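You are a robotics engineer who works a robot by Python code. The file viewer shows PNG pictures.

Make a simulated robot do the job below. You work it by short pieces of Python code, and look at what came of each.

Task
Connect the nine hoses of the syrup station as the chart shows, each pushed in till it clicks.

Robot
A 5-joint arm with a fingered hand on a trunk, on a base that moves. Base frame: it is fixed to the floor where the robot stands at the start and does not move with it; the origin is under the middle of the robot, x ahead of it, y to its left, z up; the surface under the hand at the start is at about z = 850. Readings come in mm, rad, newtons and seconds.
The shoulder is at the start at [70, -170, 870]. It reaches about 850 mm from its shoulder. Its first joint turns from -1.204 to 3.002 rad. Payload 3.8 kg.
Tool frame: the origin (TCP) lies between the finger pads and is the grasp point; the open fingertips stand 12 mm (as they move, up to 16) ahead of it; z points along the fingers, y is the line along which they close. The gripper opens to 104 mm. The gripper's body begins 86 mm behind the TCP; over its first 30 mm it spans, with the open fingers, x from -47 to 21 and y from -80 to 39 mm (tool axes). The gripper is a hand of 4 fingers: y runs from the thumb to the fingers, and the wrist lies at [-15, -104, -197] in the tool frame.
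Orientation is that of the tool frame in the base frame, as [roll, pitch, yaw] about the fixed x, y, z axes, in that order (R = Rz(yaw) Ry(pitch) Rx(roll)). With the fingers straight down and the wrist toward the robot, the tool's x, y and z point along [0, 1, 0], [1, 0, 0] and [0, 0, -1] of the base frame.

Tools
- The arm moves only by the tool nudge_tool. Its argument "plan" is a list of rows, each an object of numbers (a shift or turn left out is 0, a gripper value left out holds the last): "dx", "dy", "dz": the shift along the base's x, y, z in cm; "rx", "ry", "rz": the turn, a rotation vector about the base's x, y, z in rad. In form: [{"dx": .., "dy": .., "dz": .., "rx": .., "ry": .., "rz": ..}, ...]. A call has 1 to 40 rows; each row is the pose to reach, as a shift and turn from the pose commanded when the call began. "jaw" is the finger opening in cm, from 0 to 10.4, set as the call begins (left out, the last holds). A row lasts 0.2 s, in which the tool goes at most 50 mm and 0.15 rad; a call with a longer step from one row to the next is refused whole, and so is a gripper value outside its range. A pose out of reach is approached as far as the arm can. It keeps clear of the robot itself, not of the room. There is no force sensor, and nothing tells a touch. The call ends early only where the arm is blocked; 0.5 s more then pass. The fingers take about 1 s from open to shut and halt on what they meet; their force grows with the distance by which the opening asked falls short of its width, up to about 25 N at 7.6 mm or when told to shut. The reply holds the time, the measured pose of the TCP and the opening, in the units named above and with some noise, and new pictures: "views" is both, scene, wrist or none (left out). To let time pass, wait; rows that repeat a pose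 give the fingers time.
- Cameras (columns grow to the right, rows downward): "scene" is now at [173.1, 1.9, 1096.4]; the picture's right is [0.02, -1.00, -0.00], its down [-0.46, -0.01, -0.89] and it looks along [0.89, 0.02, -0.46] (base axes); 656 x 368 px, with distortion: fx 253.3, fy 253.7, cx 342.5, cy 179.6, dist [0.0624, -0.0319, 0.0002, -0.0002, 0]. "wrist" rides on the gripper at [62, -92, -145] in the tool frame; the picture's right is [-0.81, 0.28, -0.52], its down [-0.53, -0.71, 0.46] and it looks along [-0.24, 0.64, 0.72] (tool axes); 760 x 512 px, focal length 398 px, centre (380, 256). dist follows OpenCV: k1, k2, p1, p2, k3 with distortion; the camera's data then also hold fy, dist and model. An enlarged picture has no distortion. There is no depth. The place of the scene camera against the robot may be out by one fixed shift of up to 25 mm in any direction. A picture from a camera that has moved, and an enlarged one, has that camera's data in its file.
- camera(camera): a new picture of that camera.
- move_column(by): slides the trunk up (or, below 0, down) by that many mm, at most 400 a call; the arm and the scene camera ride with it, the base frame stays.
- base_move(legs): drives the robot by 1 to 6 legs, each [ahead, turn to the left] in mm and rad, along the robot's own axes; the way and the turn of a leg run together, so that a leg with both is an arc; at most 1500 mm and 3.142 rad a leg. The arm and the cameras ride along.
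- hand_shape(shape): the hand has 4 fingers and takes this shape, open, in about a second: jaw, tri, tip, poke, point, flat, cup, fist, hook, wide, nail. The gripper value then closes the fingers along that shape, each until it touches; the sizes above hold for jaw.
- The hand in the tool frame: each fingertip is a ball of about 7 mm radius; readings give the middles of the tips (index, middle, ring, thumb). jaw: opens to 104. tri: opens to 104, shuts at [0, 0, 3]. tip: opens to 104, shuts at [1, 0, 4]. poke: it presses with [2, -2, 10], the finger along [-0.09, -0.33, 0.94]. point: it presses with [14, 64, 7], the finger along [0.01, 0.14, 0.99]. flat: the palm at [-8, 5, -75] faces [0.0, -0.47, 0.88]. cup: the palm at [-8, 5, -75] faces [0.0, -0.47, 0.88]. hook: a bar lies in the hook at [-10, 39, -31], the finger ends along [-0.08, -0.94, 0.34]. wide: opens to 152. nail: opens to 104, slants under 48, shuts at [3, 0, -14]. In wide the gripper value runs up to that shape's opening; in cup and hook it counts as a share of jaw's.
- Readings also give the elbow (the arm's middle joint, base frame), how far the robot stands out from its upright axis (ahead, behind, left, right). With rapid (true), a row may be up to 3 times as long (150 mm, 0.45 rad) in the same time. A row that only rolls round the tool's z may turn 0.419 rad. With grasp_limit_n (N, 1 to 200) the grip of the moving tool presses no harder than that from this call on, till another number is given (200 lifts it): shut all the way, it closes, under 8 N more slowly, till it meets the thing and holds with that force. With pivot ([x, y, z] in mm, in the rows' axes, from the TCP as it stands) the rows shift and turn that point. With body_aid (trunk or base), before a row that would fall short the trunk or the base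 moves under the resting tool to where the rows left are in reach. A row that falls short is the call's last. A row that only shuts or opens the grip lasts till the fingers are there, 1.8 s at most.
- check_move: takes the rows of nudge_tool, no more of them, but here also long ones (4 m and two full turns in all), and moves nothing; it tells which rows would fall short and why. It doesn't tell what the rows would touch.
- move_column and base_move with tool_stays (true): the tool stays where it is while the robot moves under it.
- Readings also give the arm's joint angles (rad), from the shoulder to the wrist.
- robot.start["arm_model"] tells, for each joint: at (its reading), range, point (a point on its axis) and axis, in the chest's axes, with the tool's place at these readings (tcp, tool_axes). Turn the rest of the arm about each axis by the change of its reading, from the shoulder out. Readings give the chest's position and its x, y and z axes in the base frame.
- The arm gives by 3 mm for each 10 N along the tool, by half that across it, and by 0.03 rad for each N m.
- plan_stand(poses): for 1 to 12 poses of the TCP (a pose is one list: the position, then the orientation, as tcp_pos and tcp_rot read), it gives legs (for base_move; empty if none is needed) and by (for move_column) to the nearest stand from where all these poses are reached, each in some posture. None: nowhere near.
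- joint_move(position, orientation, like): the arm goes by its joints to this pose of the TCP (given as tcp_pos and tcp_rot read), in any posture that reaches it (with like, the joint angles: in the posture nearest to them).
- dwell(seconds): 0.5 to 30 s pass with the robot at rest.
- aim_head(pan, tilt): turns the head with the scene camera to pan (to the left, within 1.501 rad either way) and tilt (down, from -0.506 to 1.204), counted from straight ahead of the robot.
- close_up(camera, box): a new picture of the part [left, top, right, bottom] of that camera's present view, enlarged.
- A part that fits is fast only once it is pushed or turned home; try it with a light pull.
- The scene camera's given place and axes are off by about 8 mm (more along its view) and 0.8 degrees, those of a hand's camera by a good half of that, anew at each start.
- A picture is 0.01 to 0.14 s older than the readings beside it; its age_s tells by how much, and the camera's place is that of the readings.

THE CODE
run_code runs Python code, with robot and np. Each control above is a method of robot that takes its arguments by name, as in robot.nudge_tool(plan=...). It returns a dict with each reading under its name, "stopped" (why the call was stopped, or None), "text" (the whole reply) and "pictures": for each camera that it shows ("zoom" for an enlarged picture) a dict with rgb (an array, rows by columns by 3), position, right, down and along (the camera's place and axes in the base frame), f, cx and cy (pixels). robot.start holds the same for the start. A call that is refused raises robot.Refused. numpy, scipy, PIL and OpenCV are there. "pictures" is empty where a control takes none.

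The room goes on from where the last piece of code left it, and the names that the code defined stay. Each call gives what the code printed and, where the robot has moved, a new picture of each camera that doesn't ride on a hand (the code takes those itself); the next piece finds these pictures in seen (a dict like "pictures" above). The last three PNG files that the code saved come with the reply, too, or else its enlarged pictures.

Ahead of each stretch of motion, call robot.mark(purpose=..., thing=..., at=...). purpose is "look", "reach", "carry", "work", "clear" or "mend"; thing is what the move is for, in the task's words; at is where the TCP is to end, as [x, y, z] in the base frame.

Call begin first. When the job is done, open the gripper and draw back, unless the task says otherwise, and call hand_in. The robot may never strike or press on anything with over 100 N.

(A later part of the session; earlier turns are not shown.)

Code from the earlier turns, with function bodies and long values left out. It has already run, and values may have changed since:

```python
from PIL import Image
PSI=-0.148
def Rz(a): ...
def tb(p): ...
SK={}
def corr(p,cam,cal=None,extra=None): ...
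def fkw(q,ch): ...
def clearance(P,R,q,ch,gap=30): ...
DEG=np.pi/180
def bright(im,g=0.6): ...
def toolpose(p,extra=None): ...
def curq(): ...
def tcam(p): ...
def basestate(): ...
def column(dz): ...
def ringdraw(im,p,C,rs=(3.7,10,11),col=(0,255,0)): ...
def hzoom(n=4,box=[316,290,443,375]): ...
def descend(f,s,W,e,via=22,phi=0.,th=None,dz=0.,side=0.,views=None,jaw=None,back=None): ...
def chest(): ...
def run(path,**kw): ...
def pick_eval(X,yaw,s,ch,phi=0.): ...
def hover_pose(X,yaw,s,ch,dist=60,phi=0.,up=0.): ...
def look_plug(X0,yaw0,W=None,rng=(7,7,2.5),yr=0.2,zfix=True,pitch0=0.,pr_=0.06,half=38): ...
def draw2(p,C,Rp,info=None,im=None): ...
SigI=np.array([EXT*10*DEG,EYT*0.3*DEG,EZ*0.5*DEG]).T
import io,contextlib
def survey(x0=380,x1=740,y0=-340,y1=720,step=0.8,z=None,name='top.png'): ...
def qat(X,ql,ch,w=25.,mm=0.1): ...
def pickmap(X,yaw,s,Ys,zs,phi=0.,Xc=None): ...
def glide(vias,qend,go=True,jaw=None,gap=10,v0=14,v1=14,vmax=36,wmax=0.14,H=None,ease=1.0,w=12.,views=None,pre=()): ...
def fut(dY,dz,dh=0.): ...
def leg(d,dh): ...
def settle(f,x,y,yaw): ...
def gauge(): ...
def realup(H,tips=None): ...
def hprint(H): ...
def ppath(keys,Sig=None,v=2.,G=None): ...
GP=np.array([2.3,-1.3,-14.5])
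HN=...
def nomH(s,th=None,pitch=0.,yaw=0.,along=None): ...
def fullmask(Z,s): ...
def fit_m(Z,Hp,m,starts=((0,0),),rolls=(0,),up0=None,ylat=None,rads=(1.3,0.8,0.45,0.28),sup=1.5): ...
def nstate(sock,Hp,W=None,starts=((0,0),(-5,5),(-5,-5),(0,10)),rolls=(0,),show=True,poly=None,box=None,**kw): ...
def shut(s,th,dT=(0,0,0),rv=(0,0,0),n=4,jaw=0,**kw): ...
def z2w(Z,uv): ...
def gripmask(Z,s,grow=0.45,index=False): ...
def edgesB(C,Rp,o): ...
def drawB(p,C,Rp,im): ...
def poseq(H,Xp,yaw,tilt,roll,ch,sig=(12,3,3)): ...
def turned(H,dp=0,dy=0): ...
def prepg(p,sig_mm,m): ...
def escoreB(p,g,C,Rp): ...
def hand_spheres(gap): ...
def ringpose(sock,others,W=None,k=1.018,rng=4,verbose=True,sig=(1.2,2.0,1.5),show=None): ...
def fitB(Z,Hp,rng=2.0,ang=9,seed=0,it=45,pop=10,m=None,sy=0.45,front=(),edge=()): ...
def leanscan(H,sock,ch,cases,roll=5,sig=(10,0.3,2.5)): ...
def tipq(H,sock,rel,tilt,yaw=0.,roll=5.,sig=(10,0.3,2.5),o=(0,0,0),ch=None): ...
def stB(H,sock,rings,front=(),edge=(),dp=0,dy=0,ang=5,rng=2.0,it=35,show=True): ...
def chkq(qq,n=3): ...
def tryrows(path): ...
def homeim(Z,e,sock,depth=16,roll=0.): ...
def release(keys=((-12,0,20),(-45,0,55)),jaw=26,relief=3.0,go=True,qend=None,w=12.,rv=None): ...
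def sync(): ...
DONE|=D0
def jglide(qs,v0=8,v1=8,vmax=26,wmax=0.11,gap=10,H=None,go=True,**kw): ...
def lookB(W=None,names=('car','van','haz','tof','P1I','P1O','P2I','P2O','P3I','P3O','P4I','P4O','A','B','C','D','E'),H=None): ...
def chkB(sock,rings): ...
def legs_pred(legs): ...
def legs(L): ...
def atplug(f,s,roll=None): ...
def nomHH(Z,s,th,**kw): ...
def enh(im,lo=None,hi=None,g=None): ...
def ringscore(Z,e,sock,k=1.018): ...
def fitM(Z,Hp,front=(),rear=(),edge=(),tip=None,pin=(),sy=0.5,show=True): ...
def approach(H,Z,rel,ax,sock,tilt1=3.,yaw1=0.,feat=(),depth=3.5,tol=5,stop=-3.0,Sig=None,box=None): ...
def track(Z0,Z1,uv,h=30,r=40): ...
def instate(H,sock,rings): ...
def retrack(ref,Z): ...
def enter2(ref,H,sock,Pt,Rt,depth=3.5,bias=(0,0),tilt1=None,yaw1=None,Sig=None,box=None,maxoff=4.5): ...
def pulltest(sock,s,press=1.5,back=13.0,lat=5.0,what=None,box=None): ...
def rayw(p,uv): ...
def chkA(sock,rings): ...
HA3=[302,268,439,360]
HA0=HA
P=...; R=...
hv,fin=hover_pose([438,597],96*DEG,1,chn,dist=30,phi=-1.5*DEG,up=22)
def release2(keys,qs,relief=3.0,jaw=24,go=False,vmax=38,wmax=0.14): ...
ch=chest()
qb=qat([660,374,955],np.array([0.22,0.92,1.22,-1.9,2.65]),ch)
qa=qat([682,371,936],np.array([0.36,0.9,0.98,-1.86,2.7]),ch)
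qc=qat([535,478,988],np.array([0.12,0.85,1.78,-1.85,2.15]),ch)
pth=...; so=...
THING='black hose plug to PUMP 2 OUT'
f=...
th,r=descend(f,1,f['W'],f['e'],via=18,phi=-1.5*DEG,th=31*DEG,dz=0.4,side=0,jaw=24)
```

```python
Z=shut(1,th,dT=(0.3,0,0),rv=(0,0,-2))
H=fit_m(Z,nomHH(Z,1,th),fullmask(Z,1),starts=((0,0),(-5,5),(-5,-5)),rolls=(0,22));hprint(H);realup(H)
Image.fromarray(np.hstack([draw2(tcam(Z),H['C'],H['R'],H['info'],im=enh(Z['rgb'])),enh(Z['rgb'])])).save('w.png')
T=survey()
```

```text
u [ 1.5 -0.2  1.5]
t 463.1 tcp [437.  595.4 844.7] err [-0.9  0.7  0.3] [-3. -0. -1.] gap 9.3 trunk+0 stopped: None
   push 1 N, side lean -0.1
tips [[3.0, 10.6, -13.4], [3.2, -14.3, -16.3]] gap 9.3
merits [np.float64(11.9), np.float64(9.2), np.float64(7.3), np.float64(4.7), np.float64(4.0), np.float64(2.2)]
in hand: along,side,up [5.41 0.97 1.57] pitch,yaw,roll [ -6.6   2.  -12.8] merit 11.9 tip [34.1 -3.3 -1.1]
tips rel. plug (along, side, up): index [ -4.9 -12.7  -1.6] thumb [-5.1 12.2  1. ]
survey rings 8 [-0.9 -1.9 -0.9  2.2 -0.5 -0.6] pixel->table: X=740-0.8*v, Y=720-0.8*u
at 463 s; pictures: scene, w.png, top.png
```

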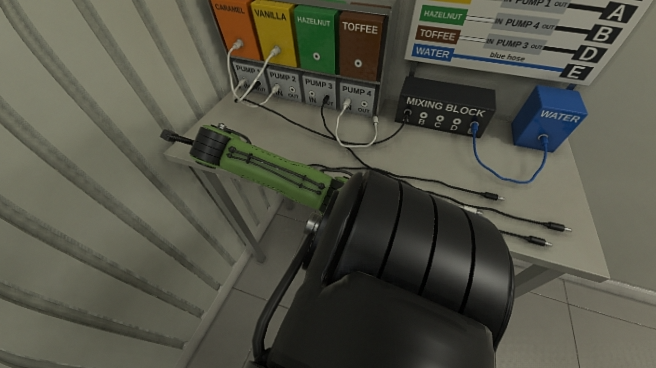

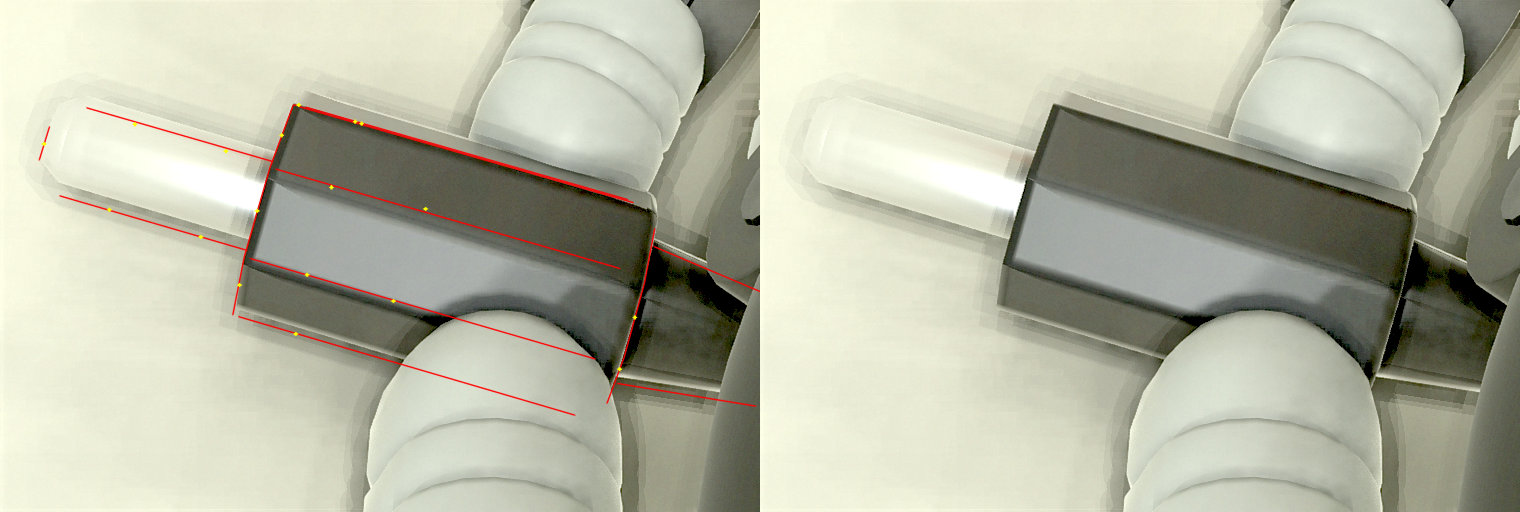

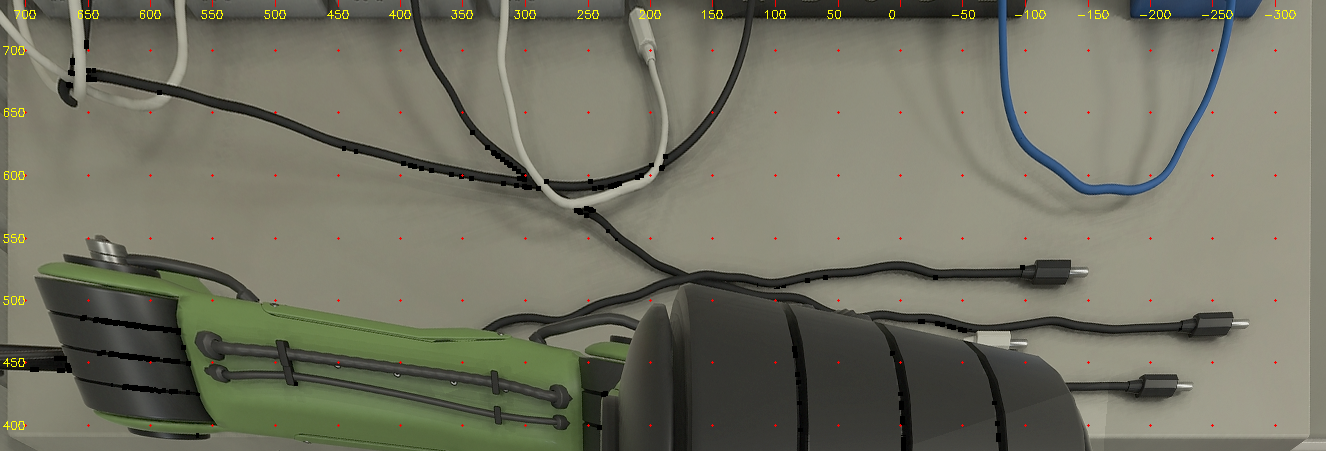

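```python
Hn=turned(H,-4,2);hprint(Hn)
q=tipq(Hn,'P2O',(-14,0,1.0),6,roll=29,o=(0.3,-1.5,0.6))
p1=glide([(440,582,890),(490,530,948),(575,482,957),(640,480,922)],q['q'],go=False,H=Hn,v0=8,v1=6,vmax=26,wmax=0.10);print(tryrows(p1))
hose=np.array([[670,514,1014],[650,520,1005],[632,535,985],[618,555,958],[608,580,930]],float)
Hs=hand_spheres(9)
for p_ in p1[8:]:
    C=(p_['P']+Hs[:,:3]@p_['R'].T)@Rz(PSI);d=np.linalg.norm(C[:,None]-hose[None],axis=2)-Hs[:,3:4]-3;i,j=np.unravel_index(d.argmin(),d.shape);print(round(d.min()),HN[i],j,end=' | ')
```

```text
in hand: along,side,up [5.26 1.15 1.94] pitch,yaw,roll [-10.6   4.  -13.1] merit 0.0 tip [34.9 -4.5 -3.4]
tip (-14, 0, 1.0) roll 26 tilt 6.0 yaw -0.1 theta 26 [ 0.98  0.81  0.51 -1.61  2.69] m 0.31 (15.5, 'thIP', 'bootP2I')
rows 23 min clear (15.5, 'thIP', 'bootP2I') min margin 0.06
   [437. 588. 864.] [ 0.25  0.63  1.7  -1.37  1.67] [-0.19  0.96  0.22] [0.99 0.12 0.01]
   [444. 576. 902.] [ 0.28  0.66  1.79 -1.55  1.81] [-0.03  0.97  0.26] [ 1.   -0.03 -0.03]
   [465. 553. 932.] [ 0.33  0.71  1.82 -1.75  1.93] [0.16 0.95 0.25] [ 0.97 -0.22 -0.06]
   [486. 534. 946.] [ 0.39  0.74  1.79 -1.91  2.02] [0.35 0.91 0.22] [ 0.91 -0.41 -0.09]
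   [521. 507. 953.] [ 0.35  0.82  1.78 -1.95  2.17] [0.49 0.83 0.26] [ 0.83 -0.55 -0.07]
   [563. 485. 956.] [ 0.33  0.88  1.71 -1.95  2.33] [0.62 0.72 0.32] [ 0.72 -0.69 -0.07]
   [594. 482. 952.] [ 0.42  0.88  1.55 -1.95  2.43] [0.75 0.58 0.33] [ 0.58 -0.8  -0.14]
   [617. 481. 938.] [ 0.54  0.85  1.33 -1.95  2.48] [0.86 0.43 0.26] [ 0.42 -0.88 -0.2 ]
   [631. 481. 928.] [ 0.7   0.82  1.08 -1.95  2.5 ] [0.94 0.29 0.15] [ 0.25 -0.94 -0.25]
   [638. 480. 923.] [ 0.89  0.81  0.8  -1.93  2.52] [0.99 0.16 0.01] [ 0.09 -0.96 -0.28]
   [668. 485. 902.] [ 0.97  0.81  0.58 -1.72  2.64] [1.   0.04 0.06] [-0.01 -0.92 -0.38]
   [680. 489. 893.] [ 0.98  0.81  0.52 -1.62  2.69] [1.  0.  0.1] [-0.02 -0.9  -0.43]
every row is in reach
92 idxDIP 3 | 88 idxDIP 2 | 82 idxDIP 2 | 69 thDist 3 | 57 thIP 3 | 46 thIP 3 | 37 thIP 3 | 33 thIP 3 | 26 thMP 2 | 19 thMP 2 | 14 thMP 2 | 6 thBase 1 | 0 thBase 1 | 1 thBase 1 | 3 thBase 1 | 4 thBase 1 |
at 463 s; pictures: scene
```

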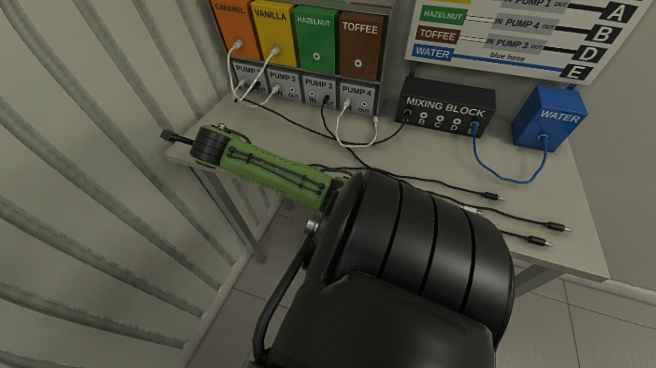

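```python
robot.mark(purpose='carry',thing=THING,at=[float(v) for v in q['P']])
run(p1);gauge()
HA=HA3
s=nstate('P2O',Hn,starts=((0,0),(-5,0),(5,0),(0,-5)),rolls=(0,-12,12),box=HA3)
```

```text
t 468.6 tcp [684.8 493.7 876.7] err [-0.5 -0.9 -1.6] [-1.  5. -2.] gap 7.8 trunk+0 stopped: None
   push -1 N, side lean 0.1
tips [[4.6, 10.8, -13.2], [1.7, -14.6, -15.1]] gap 7.8
merits [np.float64(14.0), np.float64(12.4), np.float64(12.4), np.float64(12.4), np.float64(12.4), np.float64(9.6)]
in hand: along,side,up [5.88 0.94 1.35] pitch,yaw,roll [-6.3  5.4 -3.3] merit 14.0 tip [34.3 -5.  -0.5]
tips rel. plug (along, side, up): index [ -4.6 -12.7  -0.8] thumb [-5.6 12.9 -0.5]
tip rel socket [-13.3   0.1  -2.4] yaw 3.1 tilt 2.4 tool-cmd [ 0.2 -3.1 -0.4] rings ['P2O', 'P3I'] extra [-1.3 -0.9 -1.1 -0.6 -2.1 -0.2]
at 469 s; pictures: scene, w.png
```

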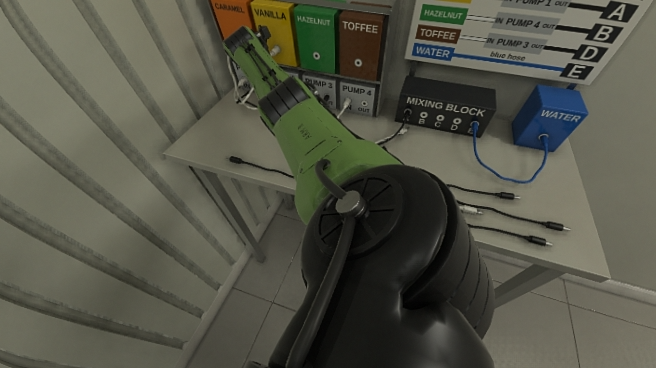

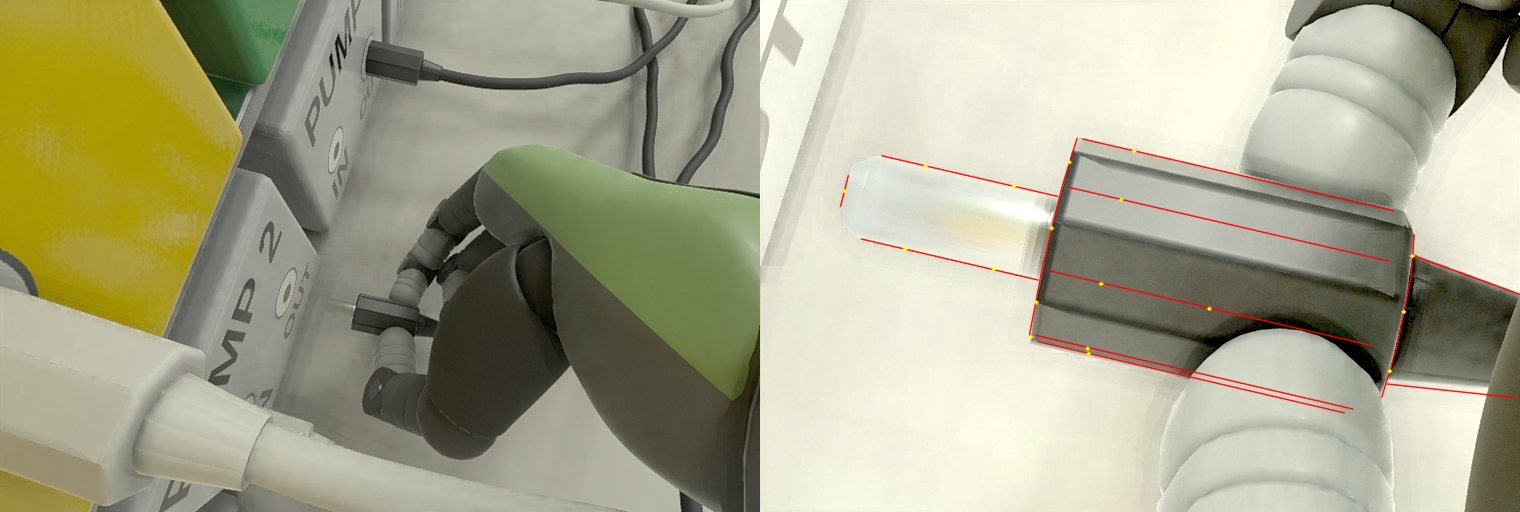

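```python
s=nstate('P2O',s['H'],starts=((0,0),(-4,0),(4,0)),rolls=(16,22,28),box=HA3)
im0=Image.open('w.png').copy();im0.save('z.png')
H=s['H'];dT=np.array([-4.5,0,0.2])-s['rel'];rv=(0,s['tilt']-4,1.5-s['yaw']);print(dT,rv)
```

```text
merits [np.float64(12.7), np.float64(12.6), np.float64(12.6), np.float64(12.6), np.float64(12.6), np.float64(12.5)]
in hand: along,side,up [5.9  0.61 1.16] pitch,yaw,roll [ -5.7   5.6 -20.8] merit 12.7 tip [34.  -4.7 -0.1]
tips rel. plug (along, side, up): index [ -4.6 -12.3  -0.6] thumb [-5.5 13.3 -0.4]
tip rel socket [-13.3   0.1  -2.9] yaw 3.5 tilt 1.9 tool-cmd [ 0.2 -3.1 -0.4] rings ['P2O', 'P3I'] extra [-1.3 -0.9 -1.1 -0.6 -2.1 -0.2]
[ 8.821 -0.071  3.14 ] (0, np.float64(-2.051629880706198), np.float64(-1.9792499787698294))
at 469 s; pictures: w.png, z.png
```

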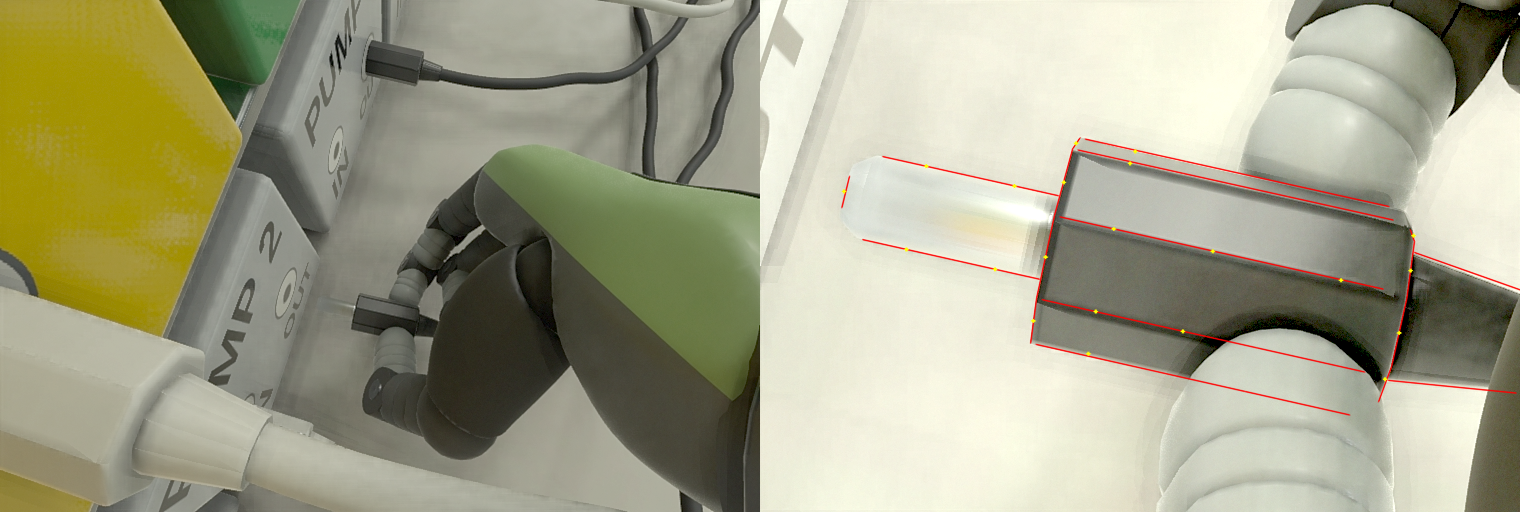

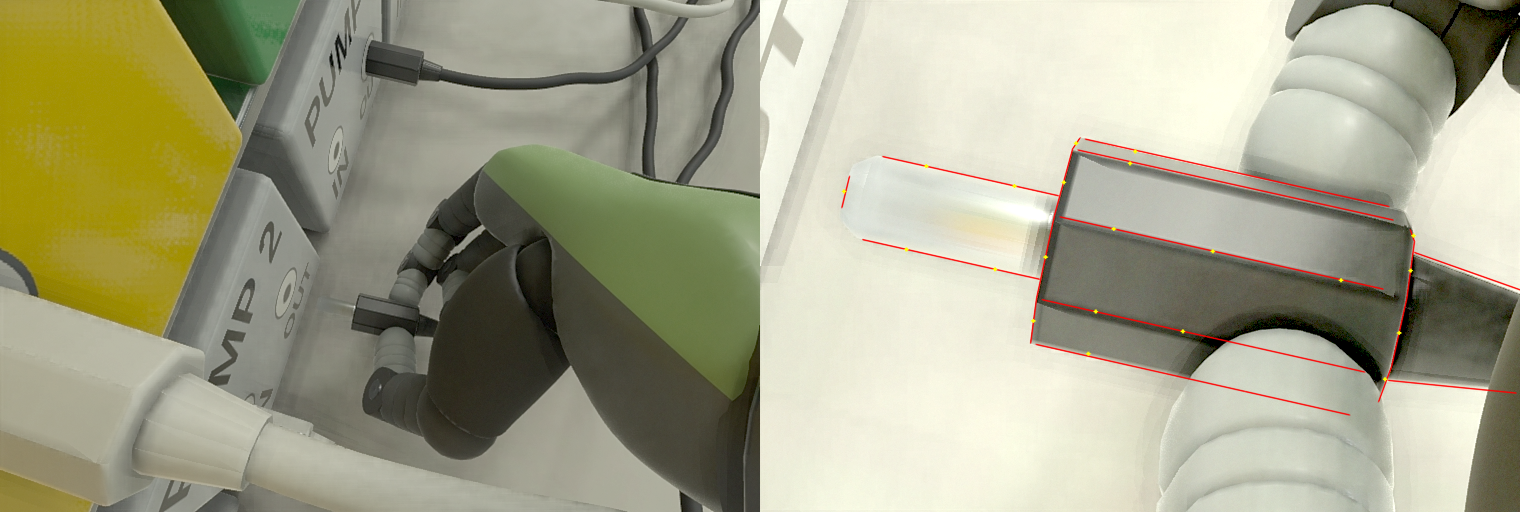

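```python
for tl,yw in ((4,2),(6,2),(6,0)):tipq(H,'P2O',(23,0,0),tl,yaw=yw,roll=29,sig=(10,0.3,0.3),o=(0,-3,0))
rv=(0,s['tilt']-4,2-s['yaw'])
run(ppath([(dT*[0.6,1,1],rv,4.5),(dT,rv,3.0)],G=H['tip'],Sig=SigI));gauge()
s=nstate('P2O',H,starts=((0,0),(-4,0),(4,0)),box=HA3)
W2,e2,scs=ringpose('P2O',['P3I']);Pt,Rt=toolpose(W2,e2);print(tb(Pt+Rt@s['H']['tip']-SK['P2O']).round(1))
```

```text
none
none
none
rows 4 u [ 0.28 -0.    0.01] q [ 0.99  0.82  0.49 -1.55  2.73] (14.1, 'thBase', 'bootvan')
t 470.0 tcp [695.9 498.3 881.1] err [1.1 2.3 0.5] [-2.  2. -1.] gap 7.8 trunk+0 stopped: None
   push 0 N, side lean 0.0
tips [[4.6, 10.8, -13.2], [1.7, -14.6, -15.1]] gap 7.8
merits [np.float64(11.0), np.float64(10.9), np.float64(3.9)]
in hand: along,side,up [5.94 0.73 1.27] pitch,yaw,roll [ -6.5   6.  -20.9] merit 11.0 tip [34.3 -5.  -0.6]
tips rel. plug (along, side, up): index [ -4.7 -12.4  -0.7] thumb [-5.5 13.2 -0.4]
tip rel socket [-3.4  2.5  1.3] yaw 1.7 tilt 5.2 tool-cmd [ 1.4 -0.5 -0.1] rings ['P2O', 'P3I'] extra [-0.9 -0.2 -0.3 -0.5 -1.   0.7]
ring offset [ 0.12  1.51 -0.71] {'P2O': 0.33, 'P3I': 0.33}
[-3.2  2.2  1.3]
at 470 s; pictures: scene, w.png
```

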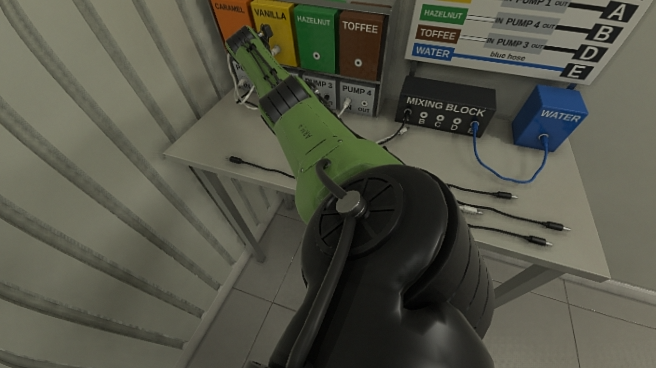

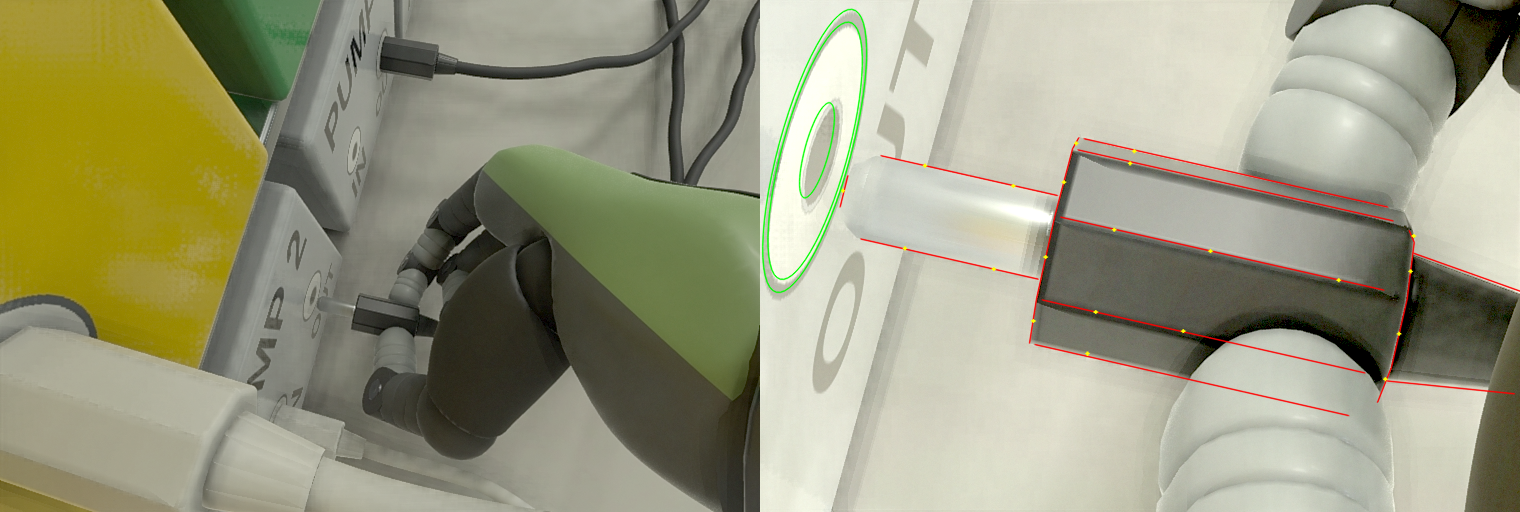

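```python
H=s['H']
for tl,yw in ((5,2),(5,4),(5,6),(8,4),(8,6),(10,4),(10,6)):
    print(tl,yw)
    for d in (4,16,23):tipq(H,'P2O',(d,0,0),tl,yaw=yw,roll=29,sig=(10,0.3,0.3),o=(0,-1,0))
```

```text
5 2
tip (4, 0, 0) roll 30 tilt 5.0 yaw 2.0 theta 28 [ 1.03  0.83  0.42 -1.49  2.71] m 0.29 (12.2, 'thBase', 'bootvan')
none
none
5 4
tip (4, 0, 0) roll 29 tilt 5.0 yaw 4.0 theta 27 [ 1.01  0.84  0.44 -1.5   2.67] m 0.33 (12.8, 'thBase', 'bootvan')
none
none
5 6
tip (4, 0, 0) roll 28 tilt 5.0 yaw 6.0 theta 26 [ 1.    0.84  0.46 -1.51  2.64] m 0.36 (13.4, 'thBase', 'bootvan')
none
none
8 4
tip (4, 0, 0) roll 28 tilt 8.0 yaw 4.0 theta 30 [ 0.94  0.83  0.54 -1.52  2.71] m 0.29 (14.9, 'thIP', 'plugP2I')
tip (16, 0, 0) roll 30 tilt 8.0 yaw 4.0 theta 29 [ 0.99  0.84  0.45 -1.44  2.69] m 0.31 (10.9, 'cuff', 'bootvan')
none
8 6
tip (4, 0, 0) roll 27 tilt 8.0 yaw 5.9 theta 29 [ 0.92  0.83  0.56 -1.53  2.68] m 0.32 (15.6, 'thIP', 'plugP2I')
tip (16, 0, 0) roll 29 tilt 8.0 yaw 5.9 theta 29 [ 0.98  0.85  0.47 -1.45  2.66] m 0.34 (11.5, 'cuff', 'bootvan')
tip (23, 0, 0) roll 31 tilt 8.0 yaw 5.9 theta 28 [ 1.01  0.85  0.41 -1.4   2.65] m 0.36 (5.4, 'idxDIP', 'rack')
10 4
tip (4, 0, 0) roll 28 tilt 10.0 yaw 3.9 theta 31 [ 0.89  0.83  0.6  -1.53  2.74] m 0.26 (14.4, 'thIP', 'plugP2I')
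tip (16, 0, 0) roll 30 tilt 10.0 yaw 3.9 theta 31 [ 0.94  0.84  0.51 -1.45  2.72] m 0.28 (13.0, 'idxDIP', 'rack')
tip (23, 0, 0) roll 31 tilt 10.0 yaw 3.9 theta 31 [ 0.97  0.85  0.46 -1.4   2.71] m 0.29 (5.9, 'idxDIP', 'rack')
10 6
tip (4, 0, 0) roll 27 tilt 10.0 yaw 5.9 theta 31 [ 0.88  0.83  0.61 -1.53  2.71] m 0.29 (15.2, 'thIP', 'plugP2I')
tip (16, 0, 0) roll 29 tilt 10.0 yaw 5.9 theta 30 [ 0.92  0.84  0.53 -1.46  2.69] m 0.31 (12.1, 'idxDIP', 'rack')
tip (23, 0, 0) roll 30 tilt 10.0 yaw 5.9 theta 30 [ 0.96  0.85  0.47 -1.41  2.68] m 0.33 (5.0, 'idxDIP', 'rack')
at 470 s; pictures: none, as the robot has not moved
```

```python
ref=dict(Z=s['Z'],front=[(315,150),(299,218),(280,299),(271,343)],edge=[(400,155),(460,170),(330,357),(400,372)],pin=[(140,160),(260,187),(120,243),(240,270)])
Pt=(Pt+s['P'])/2
H,ok=enter2(ref,H,'P2O',Pt,Rt,Sig=SigI,box=HA3,bias=(0,0.2),tilt1=6,yaw1=3)
Z,W,e=instate(H,'P2O',['P3I'])
```

```text
tip [-3.3  2.4  1.3] axis [1.7 5.2]
rows 4 u [-0.02  0.   -0.  ] q [ 0.98  0.83  0.49 -1.52  2.71] (14.6, 'thBase', 'bootvan')
t 471.3 tcp [702.  494.4 879.1] err [0.3 1.5 0. ] [-2.  5. -3.] gap 7.8 trunk+0 stopped: None
   push 2 N, side lean 0.0
tips [[4.6, 10.8, -13.2], [1.7, -14.6, -15.1]] gap 7.8
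lean [-0.2   0.02]
ring offset [-0.14  2.04 -0.72] {'P3I': 0.3}
tip [3.4 0.  0.3] axis [2.9 5.8] GP [-31.4  -1.6  -3.8] tool-cmd [ 1.3 -0.6  0.2] theta 28
at 471 s; pictures: scene, w.png
```

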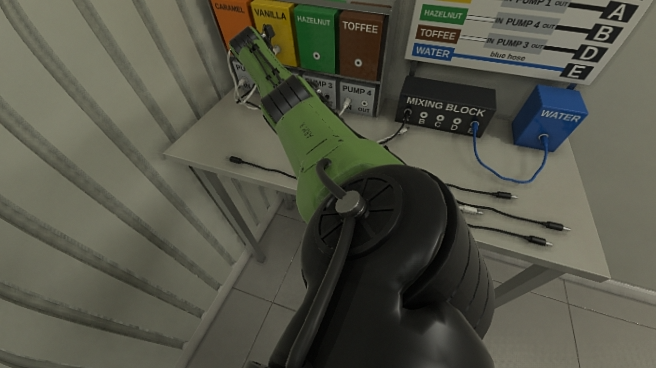

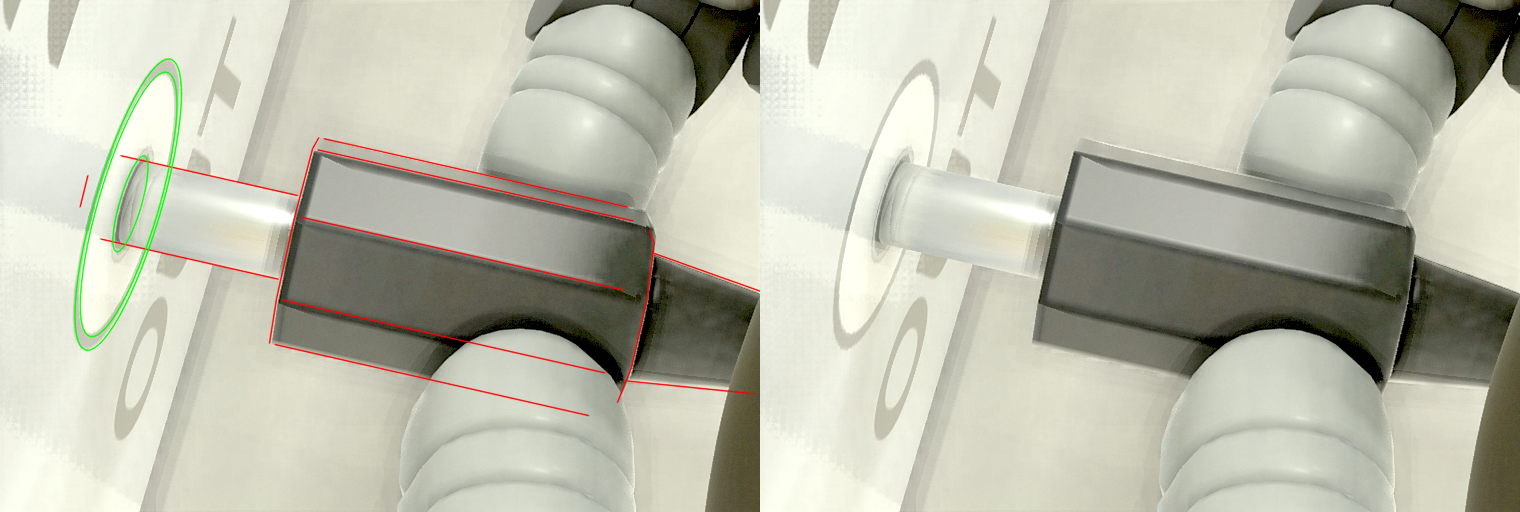

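```python
pp=ppath([((1.5,1.3,3.0),(0,-1.2,0.5),2.5),((10,0.9,3.6),(0,-3.5,1.5),3),((19,0.3,3.9),(0,-4.5,2),2.5)],Sig=SigI)
run(pp);gauge()
W,e=chkA('P2O',['P3I'])
```

```text
rows 9 u [ 0.17 -0.    0.  ] q [ 0.94  0.85  0.52 -1.45  2.71] (7.9, 'idxDIP', 'rack')
t 473.6 tcp [717.9 497.1 880.5] err [-3.6  3.3 -3.1] [-6.  4. -6.] gap 8.7 trunk+0 stopped: None
   push 11 N, side lean 0.0
tips [[3.0, 10.7, -13.1], [2.7, -13.2, -15.5]] gap 8.7
ring offset [0.53 0.71 0.06] {'P3I': 0.29}
GP [-18.4   0.5   0.2] tool-cmd [-4.6  1.2  0.2]
at 474 s; pictures: scene, w.png
```

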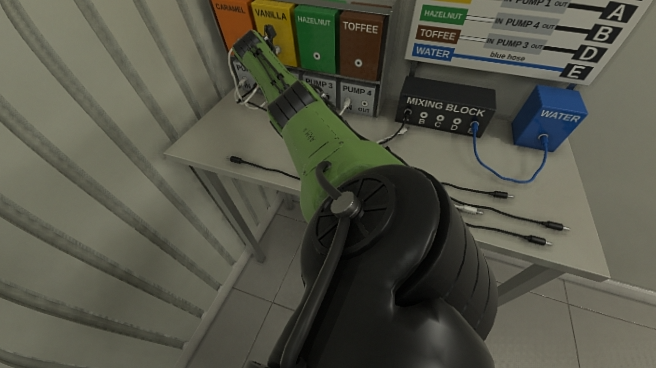

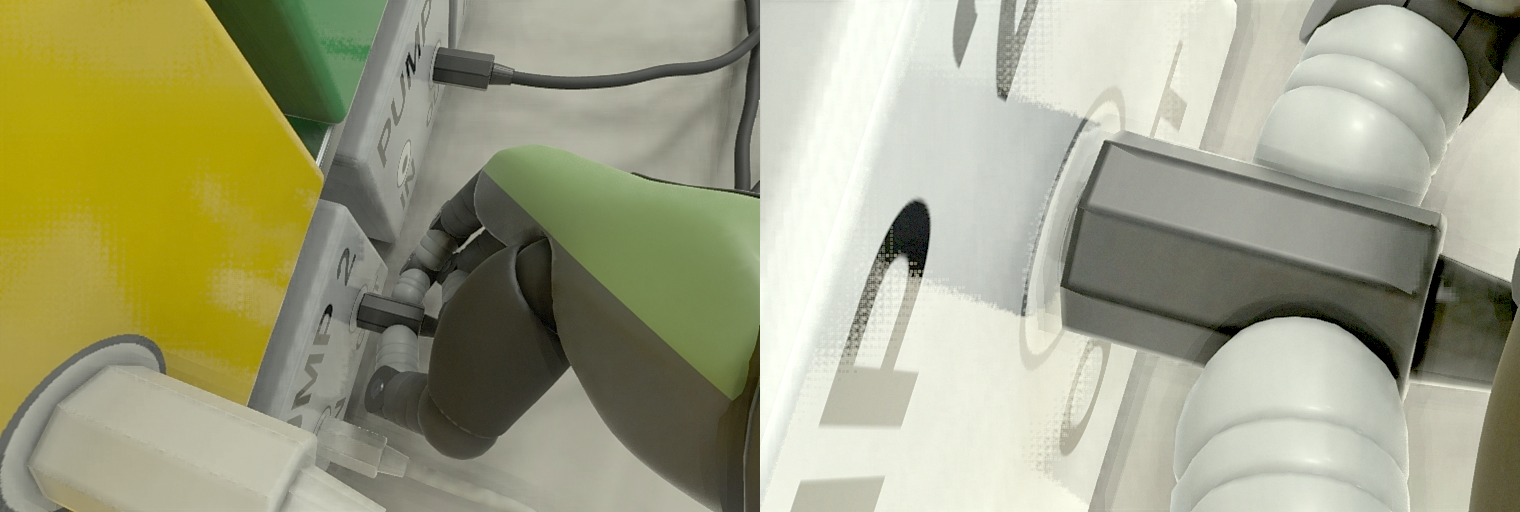

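```python
run(ppath([((3.8,-1.2,0.2),(0,-0.5,0),2.0)],Sig=SigI));gauge()
W,e=chkA('P2O',['P3I'])
```

```text
rows 3 u [-0.06  0.   -0.  ] q [ 0.92  0.85  0.54 -1.46  2.71] (4.1, 'idxDIP', 'rack')
t 474.3 tcp [718.7 496.5 882.5] err [-6.8  4.  -1.2] [-6.  6. -3.] gap 8.6 trunk+0 stopped: None
   push 15 N, side lean 0.7
tips [[3.0, 10.7, -13.1], [2.7, -13.2, -15.5]] gap 8.6
ring offset [-0.96  0.99 -0.54] {'P3I': 0.29}
GP [-17.2  -0.6  -0.3] tool-cmd [-7.2  1.3 -0.4]
at 474 s; pictures: scene, w.png
```

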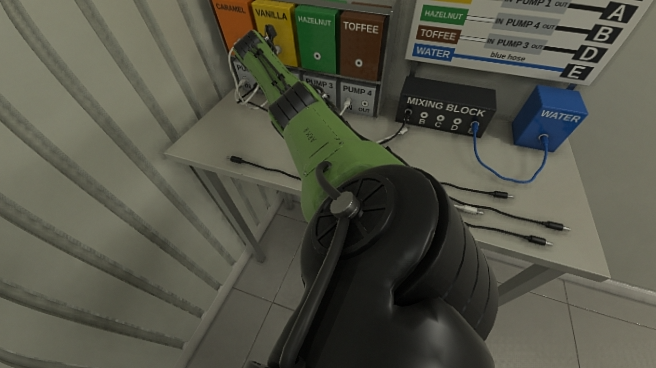

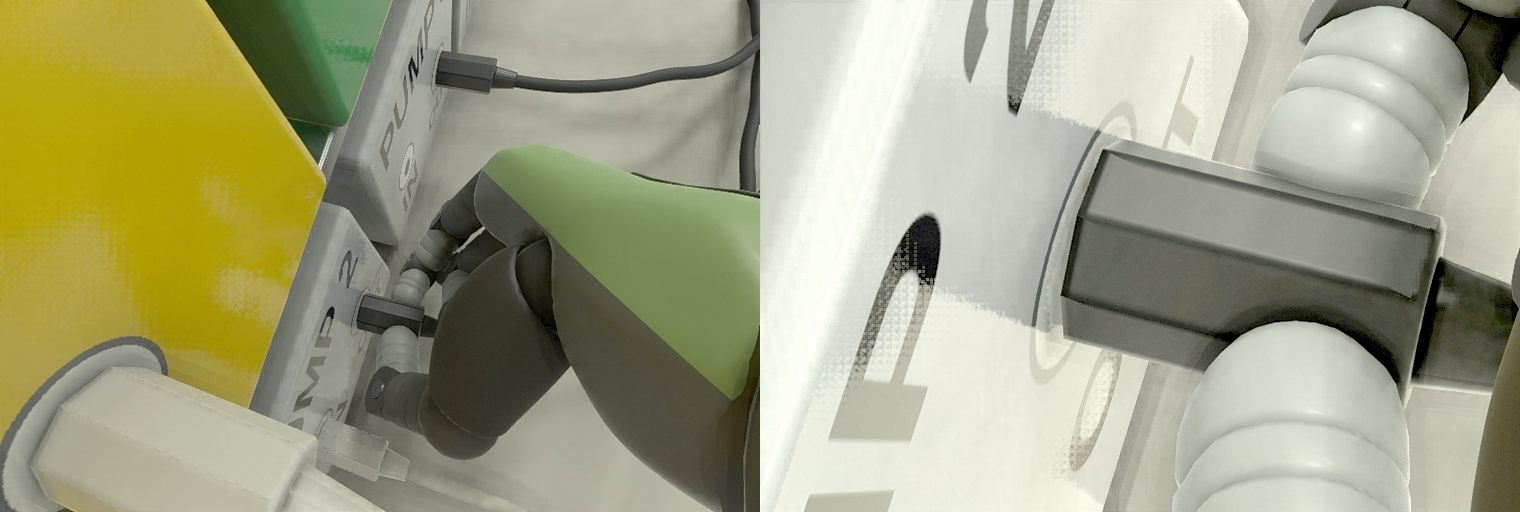

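```python
pulltest('P2O',1,press=2.0,back=15.0,lat=1.2)
```

```text
rows 2 u [ 0.04 -0.    0.  ] q [ 0.93  0.86  0.52 -1.43  2.71] (2.1, 'idxDIP', 'rack')
t 475.0 tcp [716.9 495.6 882. ] err [-10.5   3.1  -1.8] [-2.  2. -6.] gap 8.7 trunk+0 stopped: None
   push 24 N, side lean 0.8
rows 4 u [-0.21 -0.   -0.01] q [ 0.88  0.84  0.62 -1.53  2.72] (5.8, 'idxDIP', 'rack')
t 476.2 tcp [716.2 494.9 882.2] err [ 3.8  1.6 -1.4] [ 4.  0. -0.] gap 7.5 trunk+0 stopped: None
   push -11 N, side lean 1.3
tips [[2.9, 10.5, -13.3], [2.4, -14.2, -15.5]] gap 7.5
at 476 s; pictures: scene, z.png
```

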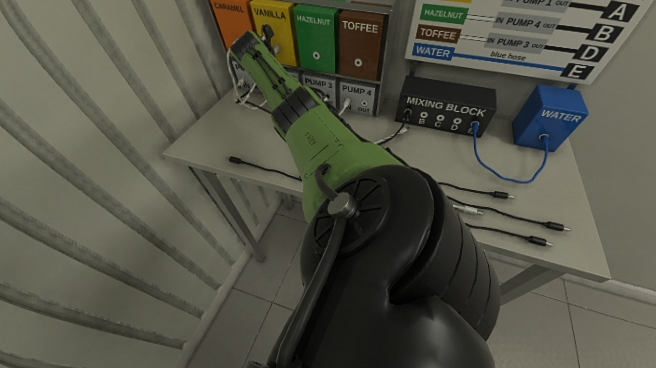

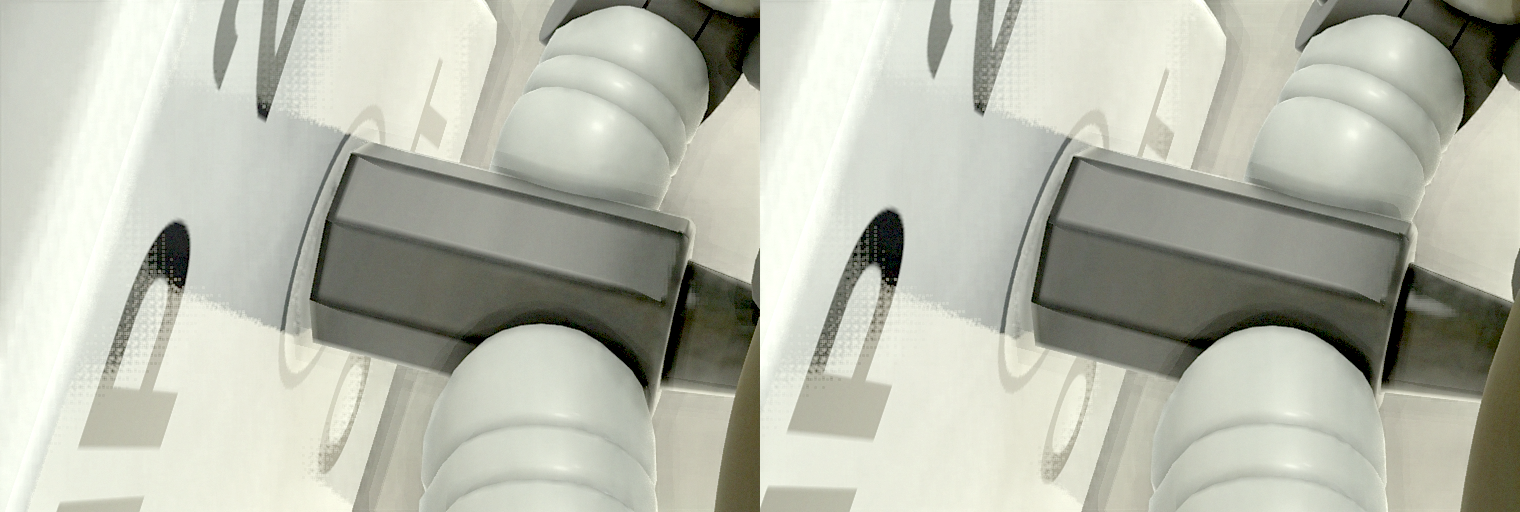

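```python
Z=hzoom(2,HA3);W,e,scs=ringpose(None,['P3I']);Pt,Rt=toolpose(W,e)
p=corr(Z,'wrist',extra=e)
Hh=fitM(Z,H,front=[(313,155),(289,223),(272,301),(275,345)],edge=[(420,168),(480,185),(340,358),(400,375),(500,275),(420,338)])
print('tip',tb(Pt+Rt@Hh['tip']-SK['P2O']).round(1),'face',tb(Pt+Rt@Hh['F']-SK['P2O']).round(1),'axis',(np.arcsin(tb(Rt@Hh['e'])[1:])/DEG).round(1))
Image.fromarray(np.hstack([ringdraw(Hh['im'].copy(),p,SK['P2O'],rs=(10.18,11.2)),enh(Z['rgb'])])).save('w.png')
```

```text
ring offset [-0.59  0.92 -0.11] {'P3I': 0.31}
cost [np.float64(10.0), np.float64(10.0), np.float64(10.0), np.float64(10.0)] tip sd [0.4  0.53 0.74]
in hand: along,side,up [ 5.96 -0.54 -1.81] pitch,yaw,roll [  0.5  -0.2 -22.2] merit 10.0 tip [31.2 -0.7  5.3]
tips rel. plug (along, side, up): index [ -4.8 -11.3   1. ] thumb [-6.5 13.4  2.7]
tip [15.8  0.5 -0.7] face [-0.2 -0.4 -1.2] axis [3.2 1.9]
at 476 s; pictures: w.png
```

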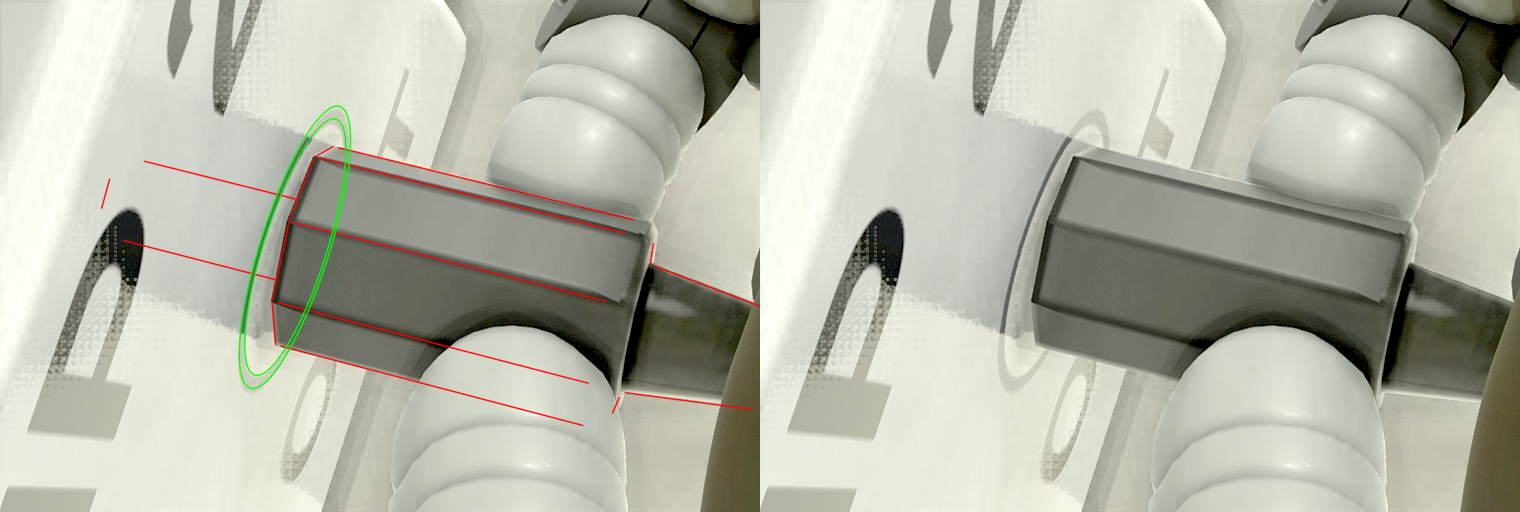

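```python
DONE.add('P2O')
print(basestate(),chest()[0][2])
pickmap([439,308],92*DEG,1,range(-240,31,30),range(1190,1311,20),phi=-1.5*DEG)
Hn=nomH(1,30*DEG,pitch=-9*DEG,yaw=3*DEG,along=6)
for dz in (0,40,70,100):
  for dY in (-30,0,30,60):
    print(dz,dY,leanscan(Hn,'P3I',fut(dY,dz),[(-10,6),(3,5),(17,8),(23,8)],roll=5))
T=survey()
```

```text
(np.float64(-16.645231443972044), np.float64(21.913152903601176), np.float64(0.002572077161719921)) 1188.0
      -240 -210 -180 -150 -120  -90  -60  -30    0   30
 1190  3.2  0.0  1.8  6.2    .    .    .    .    .    .
 1210  6.9  1.4  0.0  1.7    .    .    .    .    .    .
 1230    .  4.7  0.8  0.0  0.5    .    .    .    .    .
 1250    .  9.9  4.1  1.2  0.2  0.0    .    .    .    .
 1270    .    .  9.5  4.9  2.5  1.6  1.9    .    .    .
 1290    .    .    .    .  7.5  5.7  5.4  6.7    .    .
 1310    .    .    .    .    .    .    .    .    .    .
0 -30 none | none | none | none
0 0 r 14 y 0.2 q3 0.94 m 0.17 cl  5 | r 15 y 0.3 q3 0.86 m 0.22 cl  4 | r 17 y 0.3 q3 0.85 m 0.24 cl  1 | r 18 y 0.3 q3 0.82 m 0.24 cl -2
0 30 r  8 y 0.1 q3 0.99 m 0.09 cl 10 | r  9 y 0.1 q3 0.92 m 0.14 cl  9 | r 11 y 0.2 q3 0.91 m 0.21 cl  5 | r 12 y 0.2 q3 0.88 m 0.24 cl  2
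0 60 r  2 y-0.1 q3 1.03 m 0.02 cl 10 | r  3 y-0.0 q3 0.96 m 0.07 cl  8 | r  5 y 0.0 q3 0.95 m 0.14 cl 10 | r  6 y 0.0 q3 0.92 m 0.16 cl  7
40 -30 none | none | none | none
40 0 r 15 y 0.2 q3 0.86 m 0.20 cl  4 | none | none | none
40 30 r  9 y 0.1 q3 0.92 m 0.19 cl  9 | r 10 y 0.1 q3 0.83 m 0.25 cl  8 | r 13 y 0.2 q3 0.83 m 0.21 cl  4 | r 13 y 0.2 q3 0.79 m 0.22 cl  1
40 60 r  4 y-0.0 q3 0.96 m 0.12 cl 12 | r  4 y-0.0 q3 0.88 m 0.17 cl 10 | r  7 y 0.0 q3 0.87 m 0.24 cl  8 | r  7 y 0.1 q3 0.84 m 0.24 cl  6
70 -30 none | none | none | none
70 0 r 16 y 0.2 q3 0.79 m 0.16 cl  3 | none | none | none
70 30 r 11 y 0.1 q3 0.85 m 0.18 cl  8 | r 11 y 0.1 q3 0.76 m 0.22 cl  8 | r 14 y 0.2 q3 0.75 m 0.18 cl  3 | none
70 60 r  5 y-0.0 q3 0.90 m 0.21 cl 13 | r  6 y 0.0 q3 0.81 m 0.24 cl 12 | r  8 y 0.1 q3 0.80 m 0.20 cl  7 | r  9 y 0.1 q3 0.77 m 0.20 cl  5
100 -30 none | none | none | none
100 0 none | none | none | none
100 30 r 12 y 0.1 q3 0.77 m 0.15 cl  7 | none | none | none
100 60 r  7 y 0.0 q3 0.82 m 0.17 cl 11 | r  8 y 0.1 q3 0.74 m 0.20 cl 11 | r 10 y 0.1 q3 0.73 m 0.16 cl  6 | r 11 y 0.1 q3 0.69 m 0.17 cl  3
survey rings 6 [-0.9 -1.8 -0.9  2.7 -0.7 -0.8] pixel->table: X=740-0.8*v, Y=720-0.8*u
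at 476 s; pictures: top.png
```

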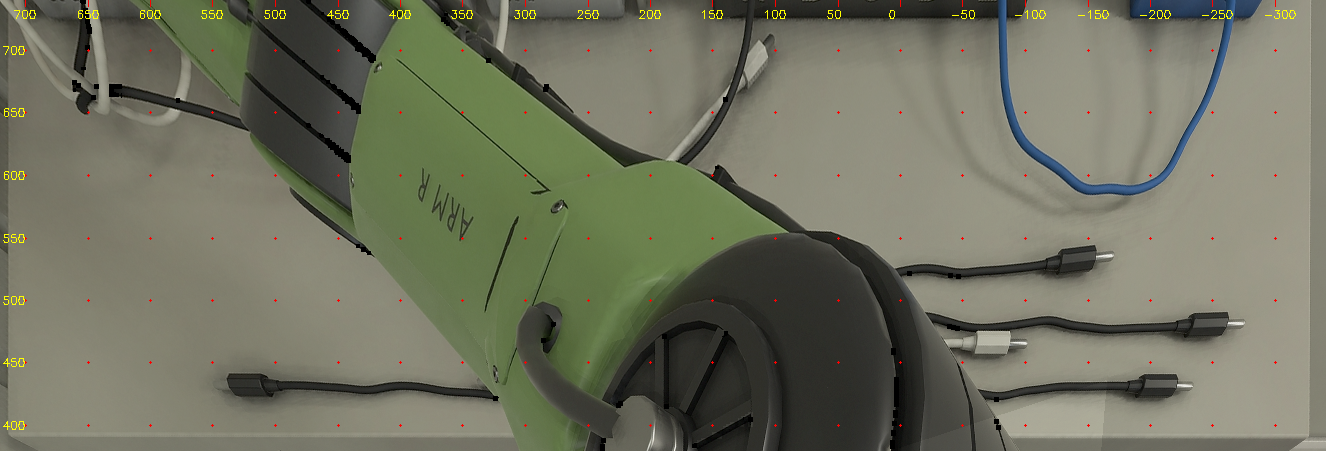

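```python
chn=fut(-100,72)
print(pick_eval([439,308],92*DEG,1,chn,-1.5*DEG),leanscan(Hn,'P3I',fut(62,72),[(-10,6),(3,5),(17,8),(23,8)],roll=5))
hv,fin=hover_pose([439,308],92*DEG,1,chn,dist=30,phi=-1.5*DEG,up=105)
ch=chest();P,R=fkw(hv['q'],ch);print(hv['q'].round(2),tb(hv['X']).round(0),'now',tb(P+R@GP).round(0),clearance(P,R,hv['q'],ch,24),curq().round(2))
qa=qat([672,482,922],np.array([0.8,0.82,0.85,-1.75,2.68]),ch);qb=qat([625,474,945],np.array([0.52,0.86,1.33,-1.9,2.6]),ch);qc=qat([530,440,962],np.array([0.2,0.9,1.85,-1.9,2.45]),ch)
print(qa.round(2),qb.round(2),qc.round(2))
pth=release2([(-11,-4,15)],[qa,qb,qc,hv['q']])
```

```text
{'cost': np.float64(0.43533561419571304), 'th': np.float64(28.6), 'dev': array([1.4, 0.3, 0.1]), 'q': array([-0.45,  0.94,  2.06, -1.34,  2.25]), 'cl': (4.5, 'thDist', 'table')} r  5 y-0.0 q3 0.89 m 0.21 cl 13 | r  5 y 0.0 q3 0.81 m 0.24 cl 12 | r  8 y 0.1 q3 0.80 m 0.20 cl  8 | r  9 y 0.1 q3 0.77 m 0.20 cl  5
Traceback (most recent call last):
  File "code408", line 4, in <module>
    ch=chest();P,R=fkw(hv['q'],ch);print(hv['q'].round(2),tb(hv['X']).round(0),'now',tb(P+R@GP).round(0),clearance(P,R,hv['q'],ch,24),curq().round(2))
                       ~~^^^^^
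TypeError: 'NoneType' object is not subscriptable
at 476 s; pictures: none, as the robot has not moved
```

```python
ch=chest()
for dY,dz in ((-100,72),(-125,62),(-150,50)):
    chn=fut(dY,dz);a=pick_eval([439,308],92*DEG,1,chn,-1.5*DEG);hv,fin=hover_pose([439,308],92*DEG,1,chn,dist=30,phi=-1.5*DEG,up=20)
    print(dY,dz,a['cost'].round(1),a['q'],None if hv is None else (hv['q'].round(2),(hv['u']*[3,1,1.5]).round(0)))
    if hv is not None:
        qw=qat([445,280,905+dz+5],hv['q']+[0.1,0,0,-0.35,-0.1],chn);P,R=fkw(qw,ch);print('   wait',qw.round(2),tb(P+R@GP).round(0),clearance(P,R,qw,ch,24),tb(R[:,2]).round(2),tb(R[:,1]).round(2))
```

```text
-100 72 0.4 [-0.45  0.94  2.06 -1.34  2.25] (array([-0.7 ,  1.29,  2.22, -1.33,  2.72]), array([-5., -1.,  0.]))
   wait [-0.59  1.32  2.38 -1.76  2.63] [445. 380. 910.] (47.0, 'thIP', 'table') [ 0.26  0.54 -0.8 ] [ 0.96 -0.08  0.25]
-125 62 0.0 [-0.35  0.89  2.03 -1.36  2.18] (array([-0.56,  1.17,  2.19, -1.35,  2.56]), array([-7., -1., -0.]))
   wait [-0.43  1.2   2.33 -1.72  2.47] [445. 405. 910.] (49.1, 'thIP', 'table') [ 0.22  0.56 -0.8 ] [ 0.97 -0.09  0.21]
-150 50 0.1 [-0.25  0.84  2.   -1.39  2.09] (array([-0.42,  1.07,  2.16, -1.38,  2.43]), array([-8., -1., -0.]))
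   wait [-0.29  1.07  2.27 -1.71  2.33] [445. 430. 910.] (51.1, 'thDist', 'table') [ 0.19  0.57 -0.8 ] [ 0.98 -0.1   0.16]
at 476 s; pictures: none, as the robot has not moved
```

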